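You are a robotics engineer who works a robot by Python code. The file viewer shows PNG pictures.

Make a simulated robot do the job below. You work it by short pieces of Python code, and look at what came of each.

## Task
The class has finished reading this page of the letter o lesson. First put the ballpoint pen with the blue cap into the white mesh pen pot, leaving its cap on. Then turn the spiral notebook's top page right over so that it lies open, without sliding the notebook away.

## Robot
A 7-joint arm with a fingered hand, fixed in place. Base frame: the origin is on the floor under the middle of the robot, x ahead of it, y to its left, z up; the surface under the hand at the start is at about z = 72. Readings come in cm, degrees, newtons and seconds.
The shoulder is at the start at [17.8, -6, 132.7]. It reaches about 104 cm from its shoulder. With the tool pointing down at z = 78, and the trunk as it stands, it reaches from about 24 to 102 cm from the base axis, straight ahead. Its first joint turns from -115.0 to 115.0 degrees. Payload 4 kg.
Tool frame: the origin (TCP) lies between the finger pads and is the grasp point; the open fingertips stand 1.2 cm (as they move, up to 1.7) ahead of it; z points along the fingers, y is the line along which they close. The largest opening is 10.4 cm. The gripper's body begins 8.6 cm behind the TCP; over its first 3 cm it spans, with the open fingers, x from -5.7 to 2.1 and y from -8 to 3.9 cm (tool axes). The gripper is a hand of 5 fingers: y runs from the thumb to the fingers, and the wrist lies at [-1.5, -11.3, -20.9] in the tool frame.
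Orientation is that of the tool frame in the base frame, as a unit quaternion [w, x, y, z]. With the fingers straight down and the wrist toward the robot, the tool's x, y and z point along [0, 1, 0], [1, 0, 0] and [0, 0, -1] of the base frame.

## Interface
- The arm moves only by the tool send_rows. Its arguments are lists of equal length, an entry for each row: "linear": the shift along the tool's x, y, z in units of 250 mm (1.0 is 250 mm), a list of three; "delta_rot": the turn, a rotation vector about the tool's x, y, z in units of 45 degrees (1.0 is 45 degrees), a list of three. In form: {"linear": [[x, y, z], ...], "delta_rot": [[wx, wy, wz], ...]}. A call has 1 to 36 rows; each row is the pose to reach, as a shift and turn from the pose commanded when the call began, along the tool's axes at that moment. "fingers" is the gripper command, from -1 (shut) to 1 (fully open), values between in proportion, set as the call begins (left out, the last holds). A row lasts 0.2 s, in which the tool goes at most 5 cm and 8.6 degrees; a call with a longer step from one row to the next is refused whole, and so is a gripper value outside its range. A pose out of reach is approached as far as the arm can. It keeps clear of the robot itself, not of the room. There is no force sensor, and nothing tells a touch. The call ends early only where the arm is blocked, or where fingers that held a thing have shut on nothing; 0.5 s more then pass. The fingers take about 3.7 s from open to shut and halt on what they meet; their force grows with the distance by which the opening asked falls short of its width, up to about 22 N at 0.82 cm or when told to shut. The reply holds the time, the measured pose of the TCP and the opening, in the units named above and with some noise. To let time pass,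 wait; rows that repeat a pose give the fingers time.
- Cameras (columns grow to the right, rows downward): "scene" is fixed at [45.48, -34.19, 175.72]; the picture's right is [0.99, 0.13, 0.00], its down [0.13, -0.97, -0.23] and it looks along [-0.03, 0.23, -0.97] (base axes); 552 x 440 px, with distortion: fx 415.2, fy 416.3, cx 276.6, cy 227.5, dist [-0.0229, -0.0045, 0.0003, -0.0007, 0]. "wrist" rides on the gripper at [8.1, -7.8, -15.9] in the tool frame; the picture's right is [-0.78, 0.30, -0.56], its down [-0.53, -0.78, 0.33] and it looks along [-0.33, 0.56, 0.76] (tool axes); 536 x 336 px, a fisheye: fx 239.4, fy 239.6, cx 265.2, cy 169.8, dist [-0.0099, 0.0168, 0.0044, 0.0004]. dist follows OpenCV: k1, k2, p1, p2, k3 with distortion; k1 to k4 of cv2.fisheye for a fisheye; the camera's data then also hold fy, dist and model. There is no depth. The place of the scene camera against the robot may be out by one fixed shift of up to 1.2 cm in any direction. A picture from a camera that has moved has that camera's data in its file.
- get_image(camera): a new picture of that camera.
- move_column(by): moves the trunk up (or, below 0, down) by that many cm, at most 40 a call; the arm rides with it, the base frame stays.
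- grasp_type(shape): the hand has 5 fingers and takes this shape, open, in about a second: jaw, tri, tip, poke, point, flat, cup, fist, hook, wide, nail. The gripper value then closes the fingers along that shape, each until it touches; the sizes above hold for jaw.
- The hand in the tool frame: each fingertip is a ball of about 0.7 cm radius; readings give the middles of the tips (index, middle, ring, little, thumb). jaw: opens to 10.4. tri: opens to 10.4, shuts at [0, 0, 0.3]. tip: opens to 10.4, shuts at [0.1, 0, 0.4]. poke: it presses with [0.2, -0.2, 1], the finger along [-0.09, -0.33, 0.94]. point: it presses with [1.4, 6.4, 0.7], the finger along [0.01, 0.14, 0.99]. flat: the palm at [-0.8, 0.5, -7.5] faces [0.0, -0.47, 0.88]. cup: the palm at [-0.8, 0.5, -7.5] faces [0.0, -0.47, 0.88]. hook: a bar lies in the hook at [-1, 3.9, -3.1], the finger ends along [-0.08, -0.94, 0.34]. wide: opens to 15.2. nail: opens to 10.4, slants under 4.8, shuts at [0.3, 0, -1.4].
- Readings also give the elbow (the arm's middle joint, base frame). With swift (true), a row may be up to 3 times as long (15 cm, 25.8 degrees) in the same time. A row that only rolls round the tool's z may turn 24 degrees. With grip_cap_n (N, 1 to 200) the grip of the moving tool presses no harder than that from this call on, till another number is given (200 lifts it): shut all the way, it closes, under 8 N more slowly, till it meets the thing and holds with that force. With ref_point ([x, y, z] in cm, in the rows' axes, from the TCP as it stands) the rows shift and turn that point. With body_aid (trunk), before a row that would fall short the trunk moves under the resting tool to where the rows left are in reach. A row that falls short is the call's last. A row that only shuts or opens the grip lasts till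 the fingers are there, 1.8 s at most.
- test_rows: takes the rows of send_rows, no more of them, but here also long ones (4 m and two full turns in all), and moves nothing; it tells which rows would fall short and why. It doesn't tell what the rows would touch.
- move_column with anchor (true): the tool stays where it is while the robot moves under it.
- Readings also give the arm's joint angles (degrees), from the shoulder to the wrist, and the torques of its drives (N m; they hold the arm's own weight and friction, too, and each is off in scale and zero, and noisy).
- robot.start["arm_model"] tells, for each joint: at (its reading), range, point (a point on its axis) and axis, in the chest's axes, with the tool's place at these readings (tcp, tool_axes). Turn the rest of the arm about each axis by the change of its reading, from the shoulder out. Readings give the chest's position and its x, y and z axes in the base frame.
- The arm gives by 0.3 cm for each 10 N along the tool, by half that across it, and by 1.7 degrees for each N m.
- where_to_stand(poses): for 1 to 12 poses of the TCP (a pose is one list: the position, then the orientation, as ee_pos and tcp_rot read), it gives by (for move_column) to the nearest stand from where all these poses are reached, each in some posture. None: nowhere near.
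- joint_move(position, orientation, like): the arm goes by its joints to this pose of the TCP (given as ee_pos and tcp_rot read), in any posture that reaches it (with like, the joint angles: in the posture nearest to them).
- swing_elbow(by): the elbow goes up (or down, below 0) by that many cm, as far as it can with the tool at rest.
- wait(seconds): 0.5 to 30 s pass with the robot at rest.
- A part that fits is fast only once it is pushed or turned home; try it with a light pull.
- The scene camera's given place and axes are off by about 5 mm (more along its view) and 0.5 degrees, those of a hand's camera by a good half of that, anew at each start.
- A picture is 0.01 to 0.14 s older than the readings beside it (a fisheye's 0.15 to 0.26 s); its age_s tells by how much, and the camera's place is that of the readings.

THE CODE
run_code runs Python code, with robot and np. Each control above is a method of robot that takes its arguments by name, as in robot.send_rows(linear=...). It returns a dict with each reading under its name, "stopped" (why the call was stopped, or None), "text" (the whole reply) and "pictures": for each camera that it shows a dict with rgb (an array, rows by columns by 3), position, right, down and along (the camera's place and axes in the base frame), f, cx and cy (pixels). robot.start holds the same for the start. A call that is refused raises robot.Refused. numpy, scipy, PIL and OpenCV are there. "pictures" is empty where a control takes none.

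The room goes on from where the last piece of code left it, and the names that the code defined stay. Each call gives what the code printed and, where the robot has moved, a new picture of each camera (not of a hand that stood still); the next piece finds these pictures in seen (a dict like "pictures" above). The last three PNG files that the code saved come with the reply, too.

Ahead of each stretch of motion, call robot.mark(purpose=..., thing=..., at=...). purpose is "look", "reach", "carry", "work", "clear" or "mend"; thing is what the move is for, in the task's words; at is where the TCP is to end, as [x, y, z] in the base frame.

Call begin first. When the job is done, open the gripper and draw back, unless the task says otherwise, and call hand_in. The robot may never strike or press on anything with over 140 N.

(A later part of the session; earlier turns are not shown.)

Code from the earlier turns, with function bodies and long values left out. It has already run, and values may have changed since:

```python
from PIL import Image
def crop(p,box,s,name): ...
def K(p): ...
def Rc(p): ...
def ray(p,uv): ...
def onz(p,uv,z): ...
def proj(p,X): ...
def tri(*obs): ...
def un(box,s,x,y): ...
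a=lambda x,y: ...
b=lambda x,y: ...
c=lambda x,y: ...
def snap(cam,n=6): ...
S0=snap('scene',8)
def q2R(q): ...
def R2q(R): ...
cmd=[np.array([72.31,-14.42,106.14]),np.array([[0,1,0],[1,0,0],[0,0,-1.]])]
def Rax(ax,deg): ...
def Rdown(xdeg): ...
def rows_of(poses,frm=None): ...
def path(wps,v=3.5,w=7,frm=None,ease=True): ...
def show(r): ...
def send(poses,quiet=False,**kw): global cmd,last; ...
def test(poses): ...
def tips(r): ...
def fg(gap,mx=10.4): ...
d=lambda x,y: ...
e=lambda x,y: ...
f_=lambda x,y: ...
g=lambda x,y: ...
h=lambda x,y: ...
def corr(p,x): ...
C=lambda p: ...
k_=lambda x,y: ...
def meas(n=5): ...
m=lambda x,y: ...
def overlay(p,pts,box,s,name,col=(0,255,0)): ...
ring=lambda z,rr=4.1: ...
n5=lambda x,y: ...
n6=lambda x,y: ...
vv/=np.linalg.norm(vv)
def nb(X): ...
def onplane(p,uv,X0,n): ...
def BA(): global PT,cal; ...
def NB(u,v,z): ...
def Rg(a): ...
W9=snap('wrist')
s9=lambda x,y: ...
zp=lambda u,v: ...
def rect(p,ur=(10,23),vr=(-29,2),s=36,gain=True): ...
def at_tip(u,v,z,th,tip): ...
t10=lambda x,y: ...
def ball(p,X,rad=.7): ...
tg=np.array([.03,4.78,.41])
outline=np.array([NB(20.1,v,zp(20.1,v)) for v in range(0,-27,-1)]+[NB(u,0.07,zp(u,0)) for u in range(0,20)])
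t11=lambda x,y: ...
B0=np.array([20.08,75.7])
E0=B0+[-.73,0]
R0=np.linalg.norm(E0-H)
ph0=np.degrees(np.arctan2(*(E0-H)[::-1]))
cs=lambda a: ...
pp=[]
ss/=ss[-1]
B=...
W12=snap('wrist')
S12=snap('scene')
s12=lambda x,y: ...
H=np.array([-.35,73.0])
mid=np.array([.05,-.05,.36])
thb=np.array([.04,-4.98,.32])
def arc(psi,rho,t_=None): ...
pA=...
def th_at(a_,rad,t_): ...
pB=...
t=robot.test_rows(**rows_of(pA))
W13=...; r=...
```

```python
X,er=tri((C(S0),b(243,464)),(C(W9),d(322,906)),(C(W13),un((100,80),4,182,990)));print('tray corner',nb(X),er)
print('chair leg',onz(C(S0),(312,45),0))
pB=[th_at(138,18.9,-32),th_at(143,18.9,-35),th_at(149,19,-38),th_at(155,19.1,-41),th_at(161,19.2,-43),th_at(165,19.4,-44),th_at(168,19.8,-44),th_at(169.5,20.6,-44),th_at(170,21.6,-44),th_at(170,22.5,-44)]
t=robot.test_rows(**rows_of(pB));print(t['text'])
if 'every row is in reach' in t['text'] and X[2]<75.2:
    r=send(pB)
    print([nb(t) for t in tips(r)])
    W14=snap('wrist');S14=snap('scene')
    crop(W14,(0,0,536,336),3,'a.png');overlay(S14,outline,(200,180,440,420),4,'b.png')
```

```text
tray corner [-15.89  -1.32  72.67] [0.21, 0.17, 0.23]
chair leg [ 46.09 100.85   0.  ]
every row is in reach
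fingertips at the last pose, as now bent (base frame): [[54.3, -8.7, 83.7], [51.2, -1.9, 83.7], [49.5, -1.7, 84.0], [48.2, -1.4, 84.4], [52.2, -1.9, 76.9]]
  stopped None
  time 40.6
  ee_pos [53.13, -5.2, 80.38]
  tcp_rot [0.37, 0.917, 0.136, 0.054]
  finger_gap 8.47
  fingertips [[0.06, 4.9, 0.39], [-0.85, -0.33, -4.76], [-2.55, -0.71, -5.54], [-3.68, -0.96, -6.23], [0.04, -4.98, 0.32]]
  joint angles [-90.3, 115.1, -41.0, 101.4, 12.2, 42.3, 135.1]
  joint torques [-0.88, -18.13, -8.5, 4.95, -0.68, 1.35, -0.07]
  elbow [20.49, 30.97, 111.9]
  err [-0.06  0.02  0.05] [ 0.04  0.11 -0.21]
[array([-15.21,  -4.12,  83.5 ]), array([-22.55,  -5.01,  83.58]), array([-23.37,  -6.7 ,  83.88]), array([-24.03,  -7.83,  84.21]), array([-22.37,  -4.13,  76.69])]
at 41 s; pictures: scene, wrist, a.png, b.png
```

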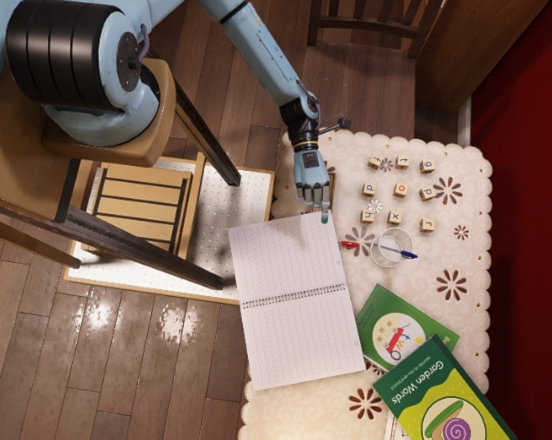

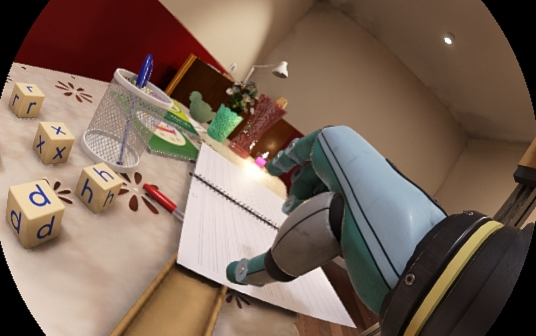

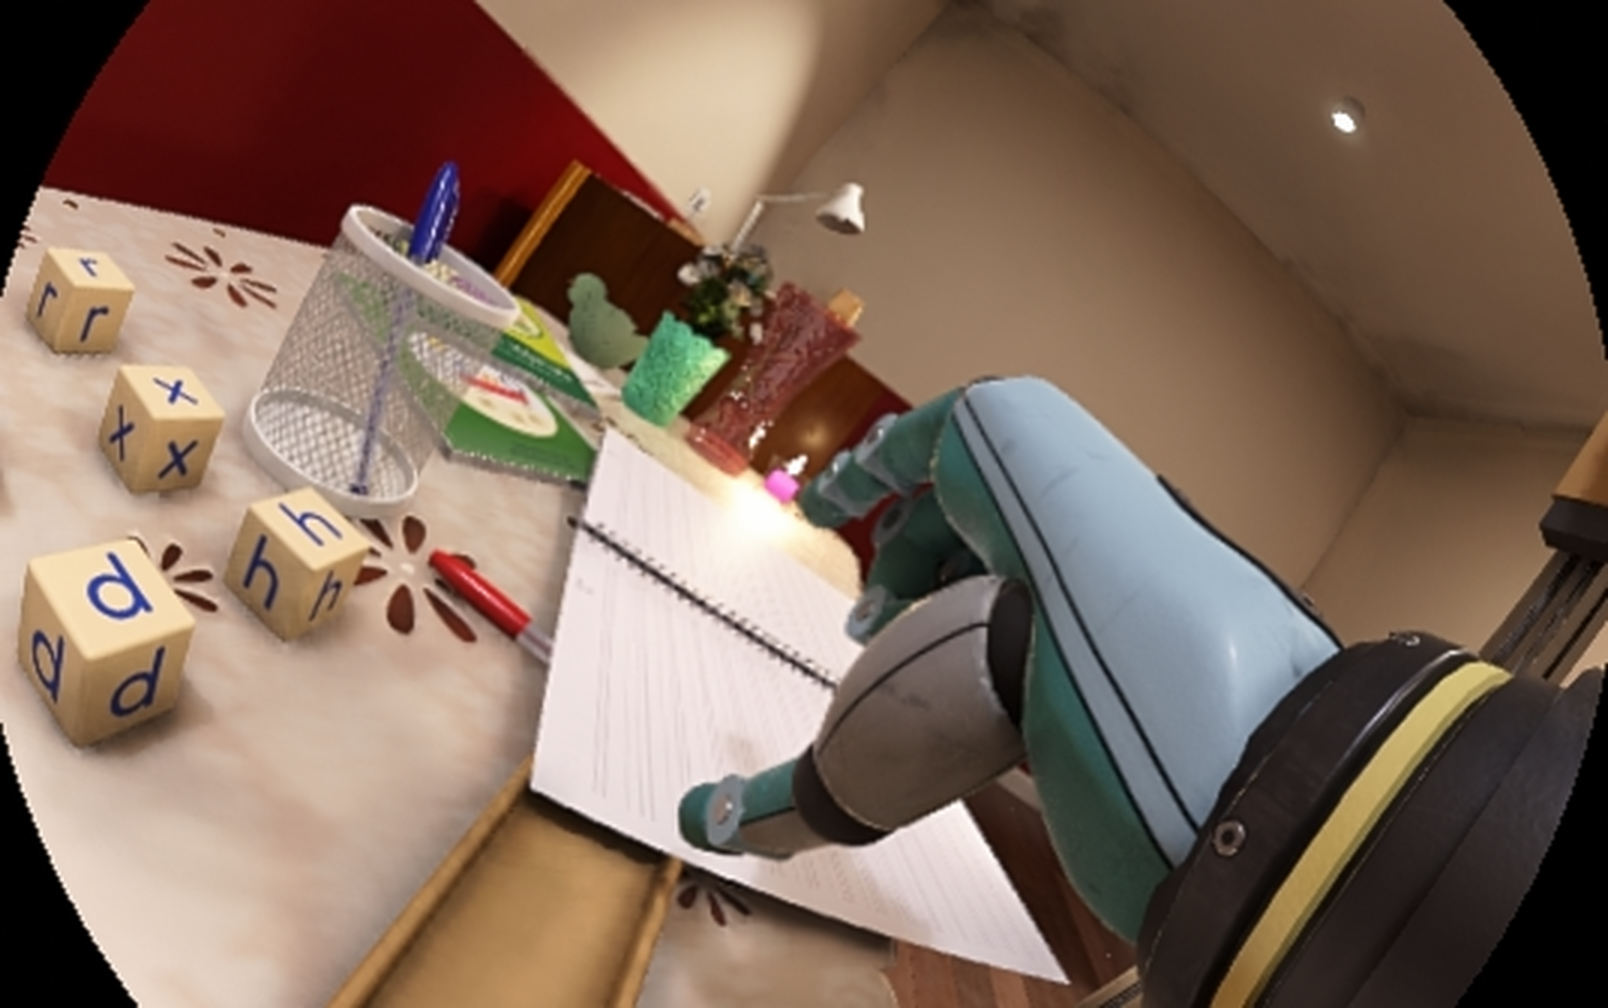

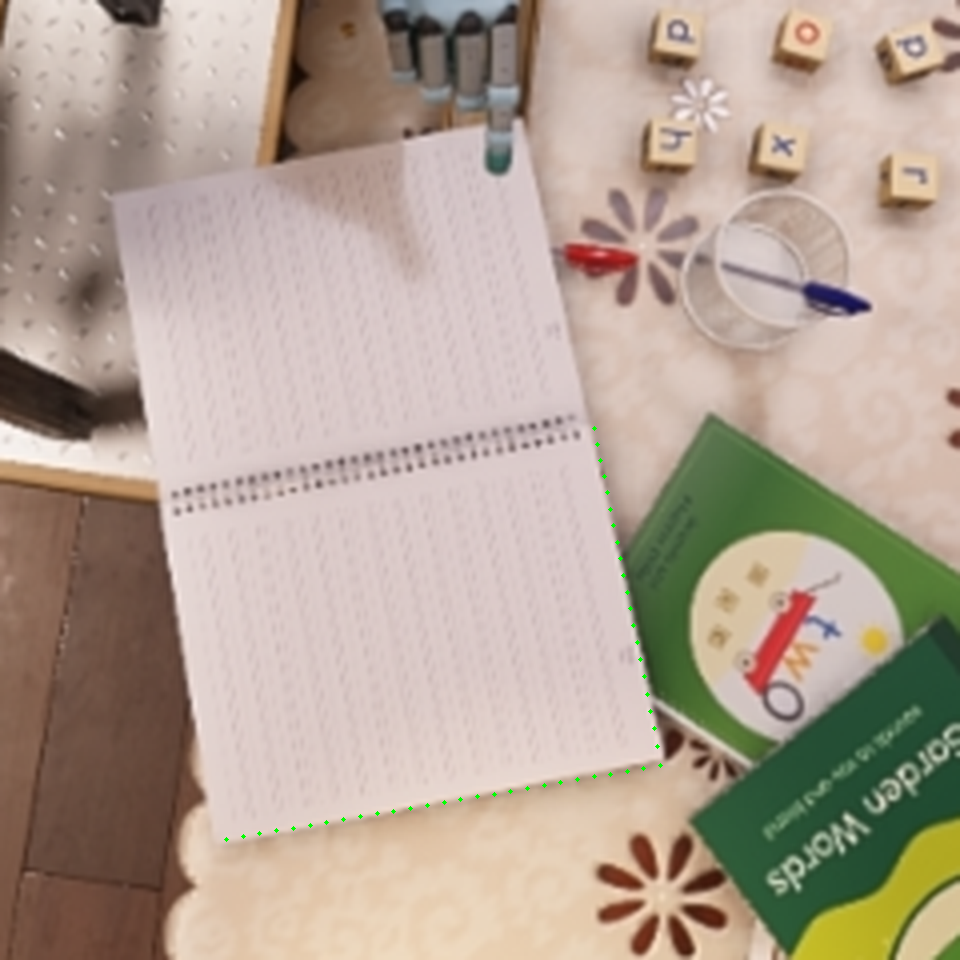

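```python
end=(cmd[0]+[0,2,18],Rg(-34))
pp=path([end],v=3.5)
t=robot.test_rows(**rows_of(pp));print(t['text'])
if 'every row is in reach' in t['text']:
    robot.mark(purpose='clear',thing="spiral notebook's top page",at=end[0].tolist())
    r=send(pp,fingers=1)
    W15=snap('wrist');S15=snap('scene')
    crop(W15,(0,0,536,336),3,'a.png')
    box=(215,110,510,440)
    Image.fromarray(np.hstack([np.array(Image.fromarray(p['rgb']).crop(box).resize((885,990),Image.LANCZOS)) for p in (S0,S15)])).save('b.png')
    X,er=tri((C(S14),un((200,180),4,521,120)),(C(W14),d(531,789)));print('page corner',nb(X),er)
```

```text
every row is in reach
fingertips at the last pose, as now bent (base frame): [[54.4, -7.2, 101.0], [51.4, -0.5, 102.3], [49.7, -0.3, 102.7], [48.4, -0.1, 103.2], [52.0, 0.6, 95.6]]
  stopped None
  time 42.5
  ee_pos [53.11, -3.18, 98.43]
  tcp_rot [0.289, 0.946, 0.143, 0.043]
  finger_gap 9.73
  fingertips [[0.03, 5.76, 0.23], [-0.85, -0.33, -4.76], [-2.55, -0.71, -5.54], [-3.68, -0.96, -6.23], [-0.01, -5.95, 0.12]]
  joint angles [-90.2, 89.7, -50.0, 127.9, 8.6, 27.5, 120.4]
  joint torques [-0.06, -19.3, -9.52, 3.43, -0.59, 1.07, -0.07]
  elbow [20.66, 36.36, 130.03]
  err [-0.08  0.04  0.1 ] [0.01 0.08 0.13]
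page corner [-20.23  -0.67  73.04] [0.09, 0.09]
at 49 s; pictures: scene, wrist, a.png, b.png
```

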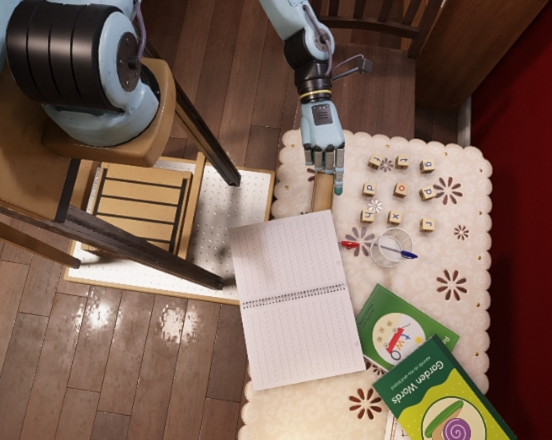

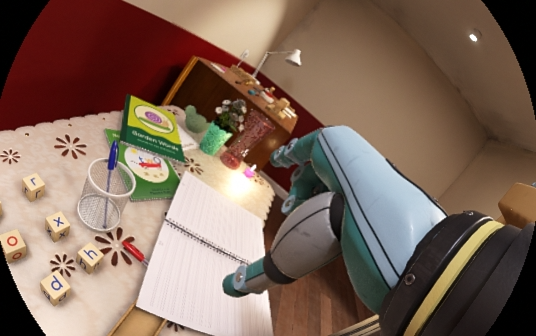

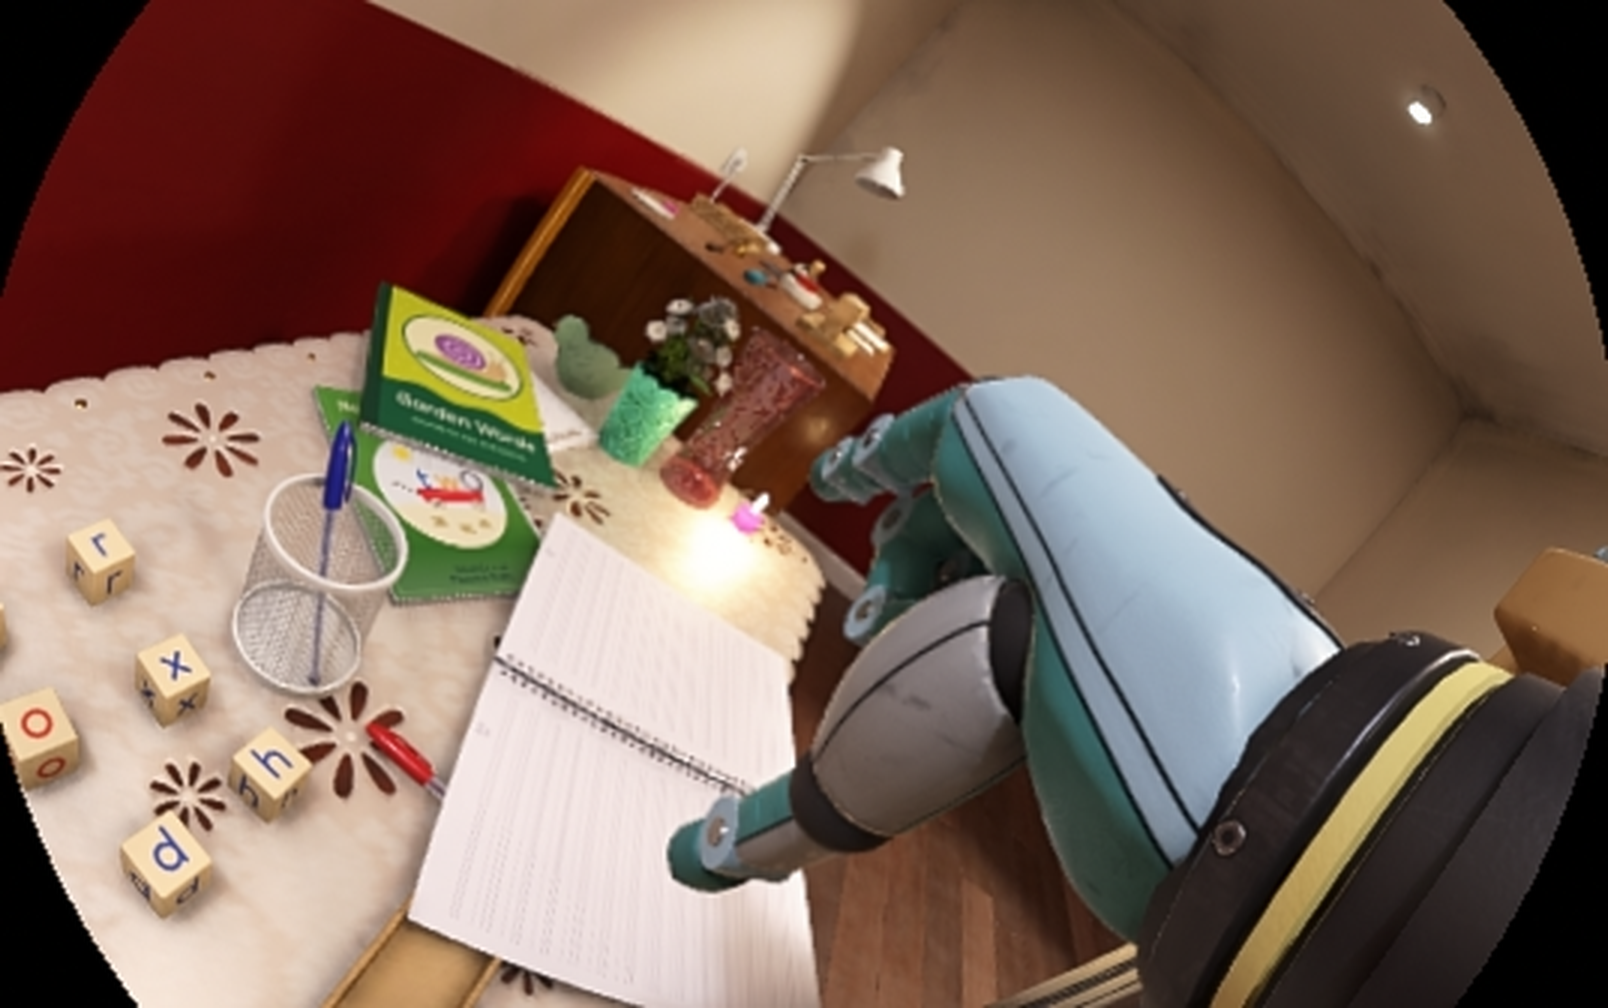

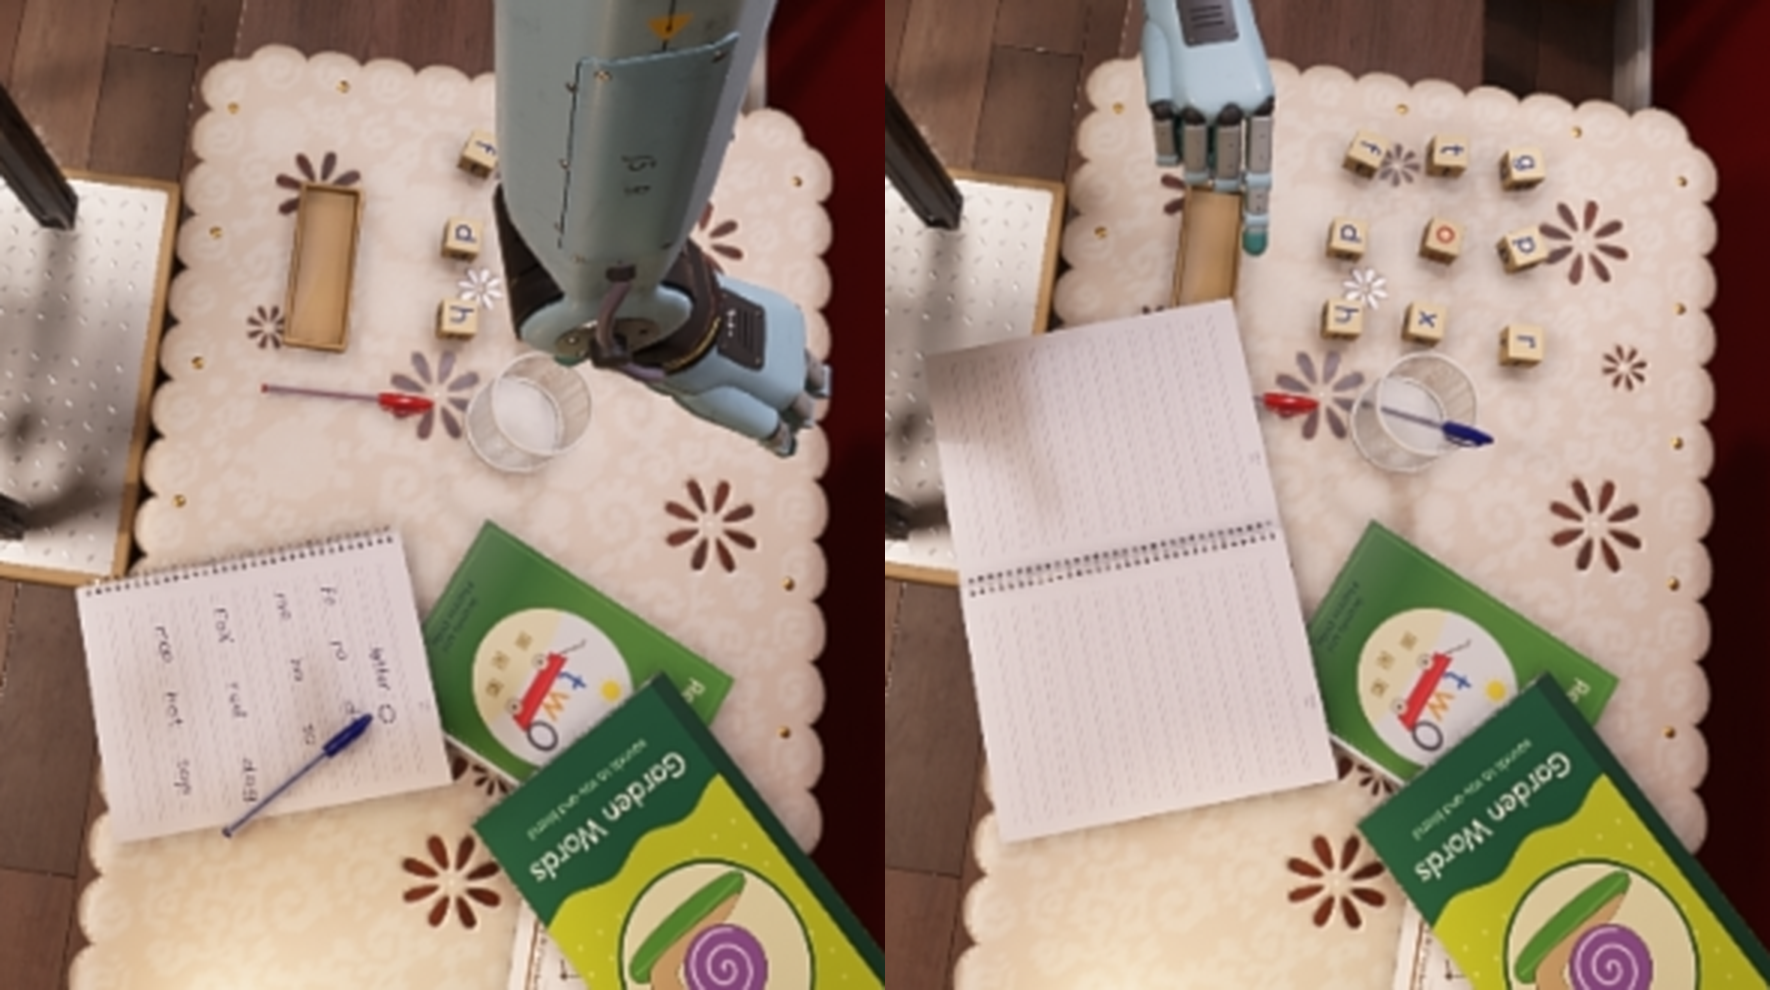

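Request:
hand_in()

```text
Handed in.
```

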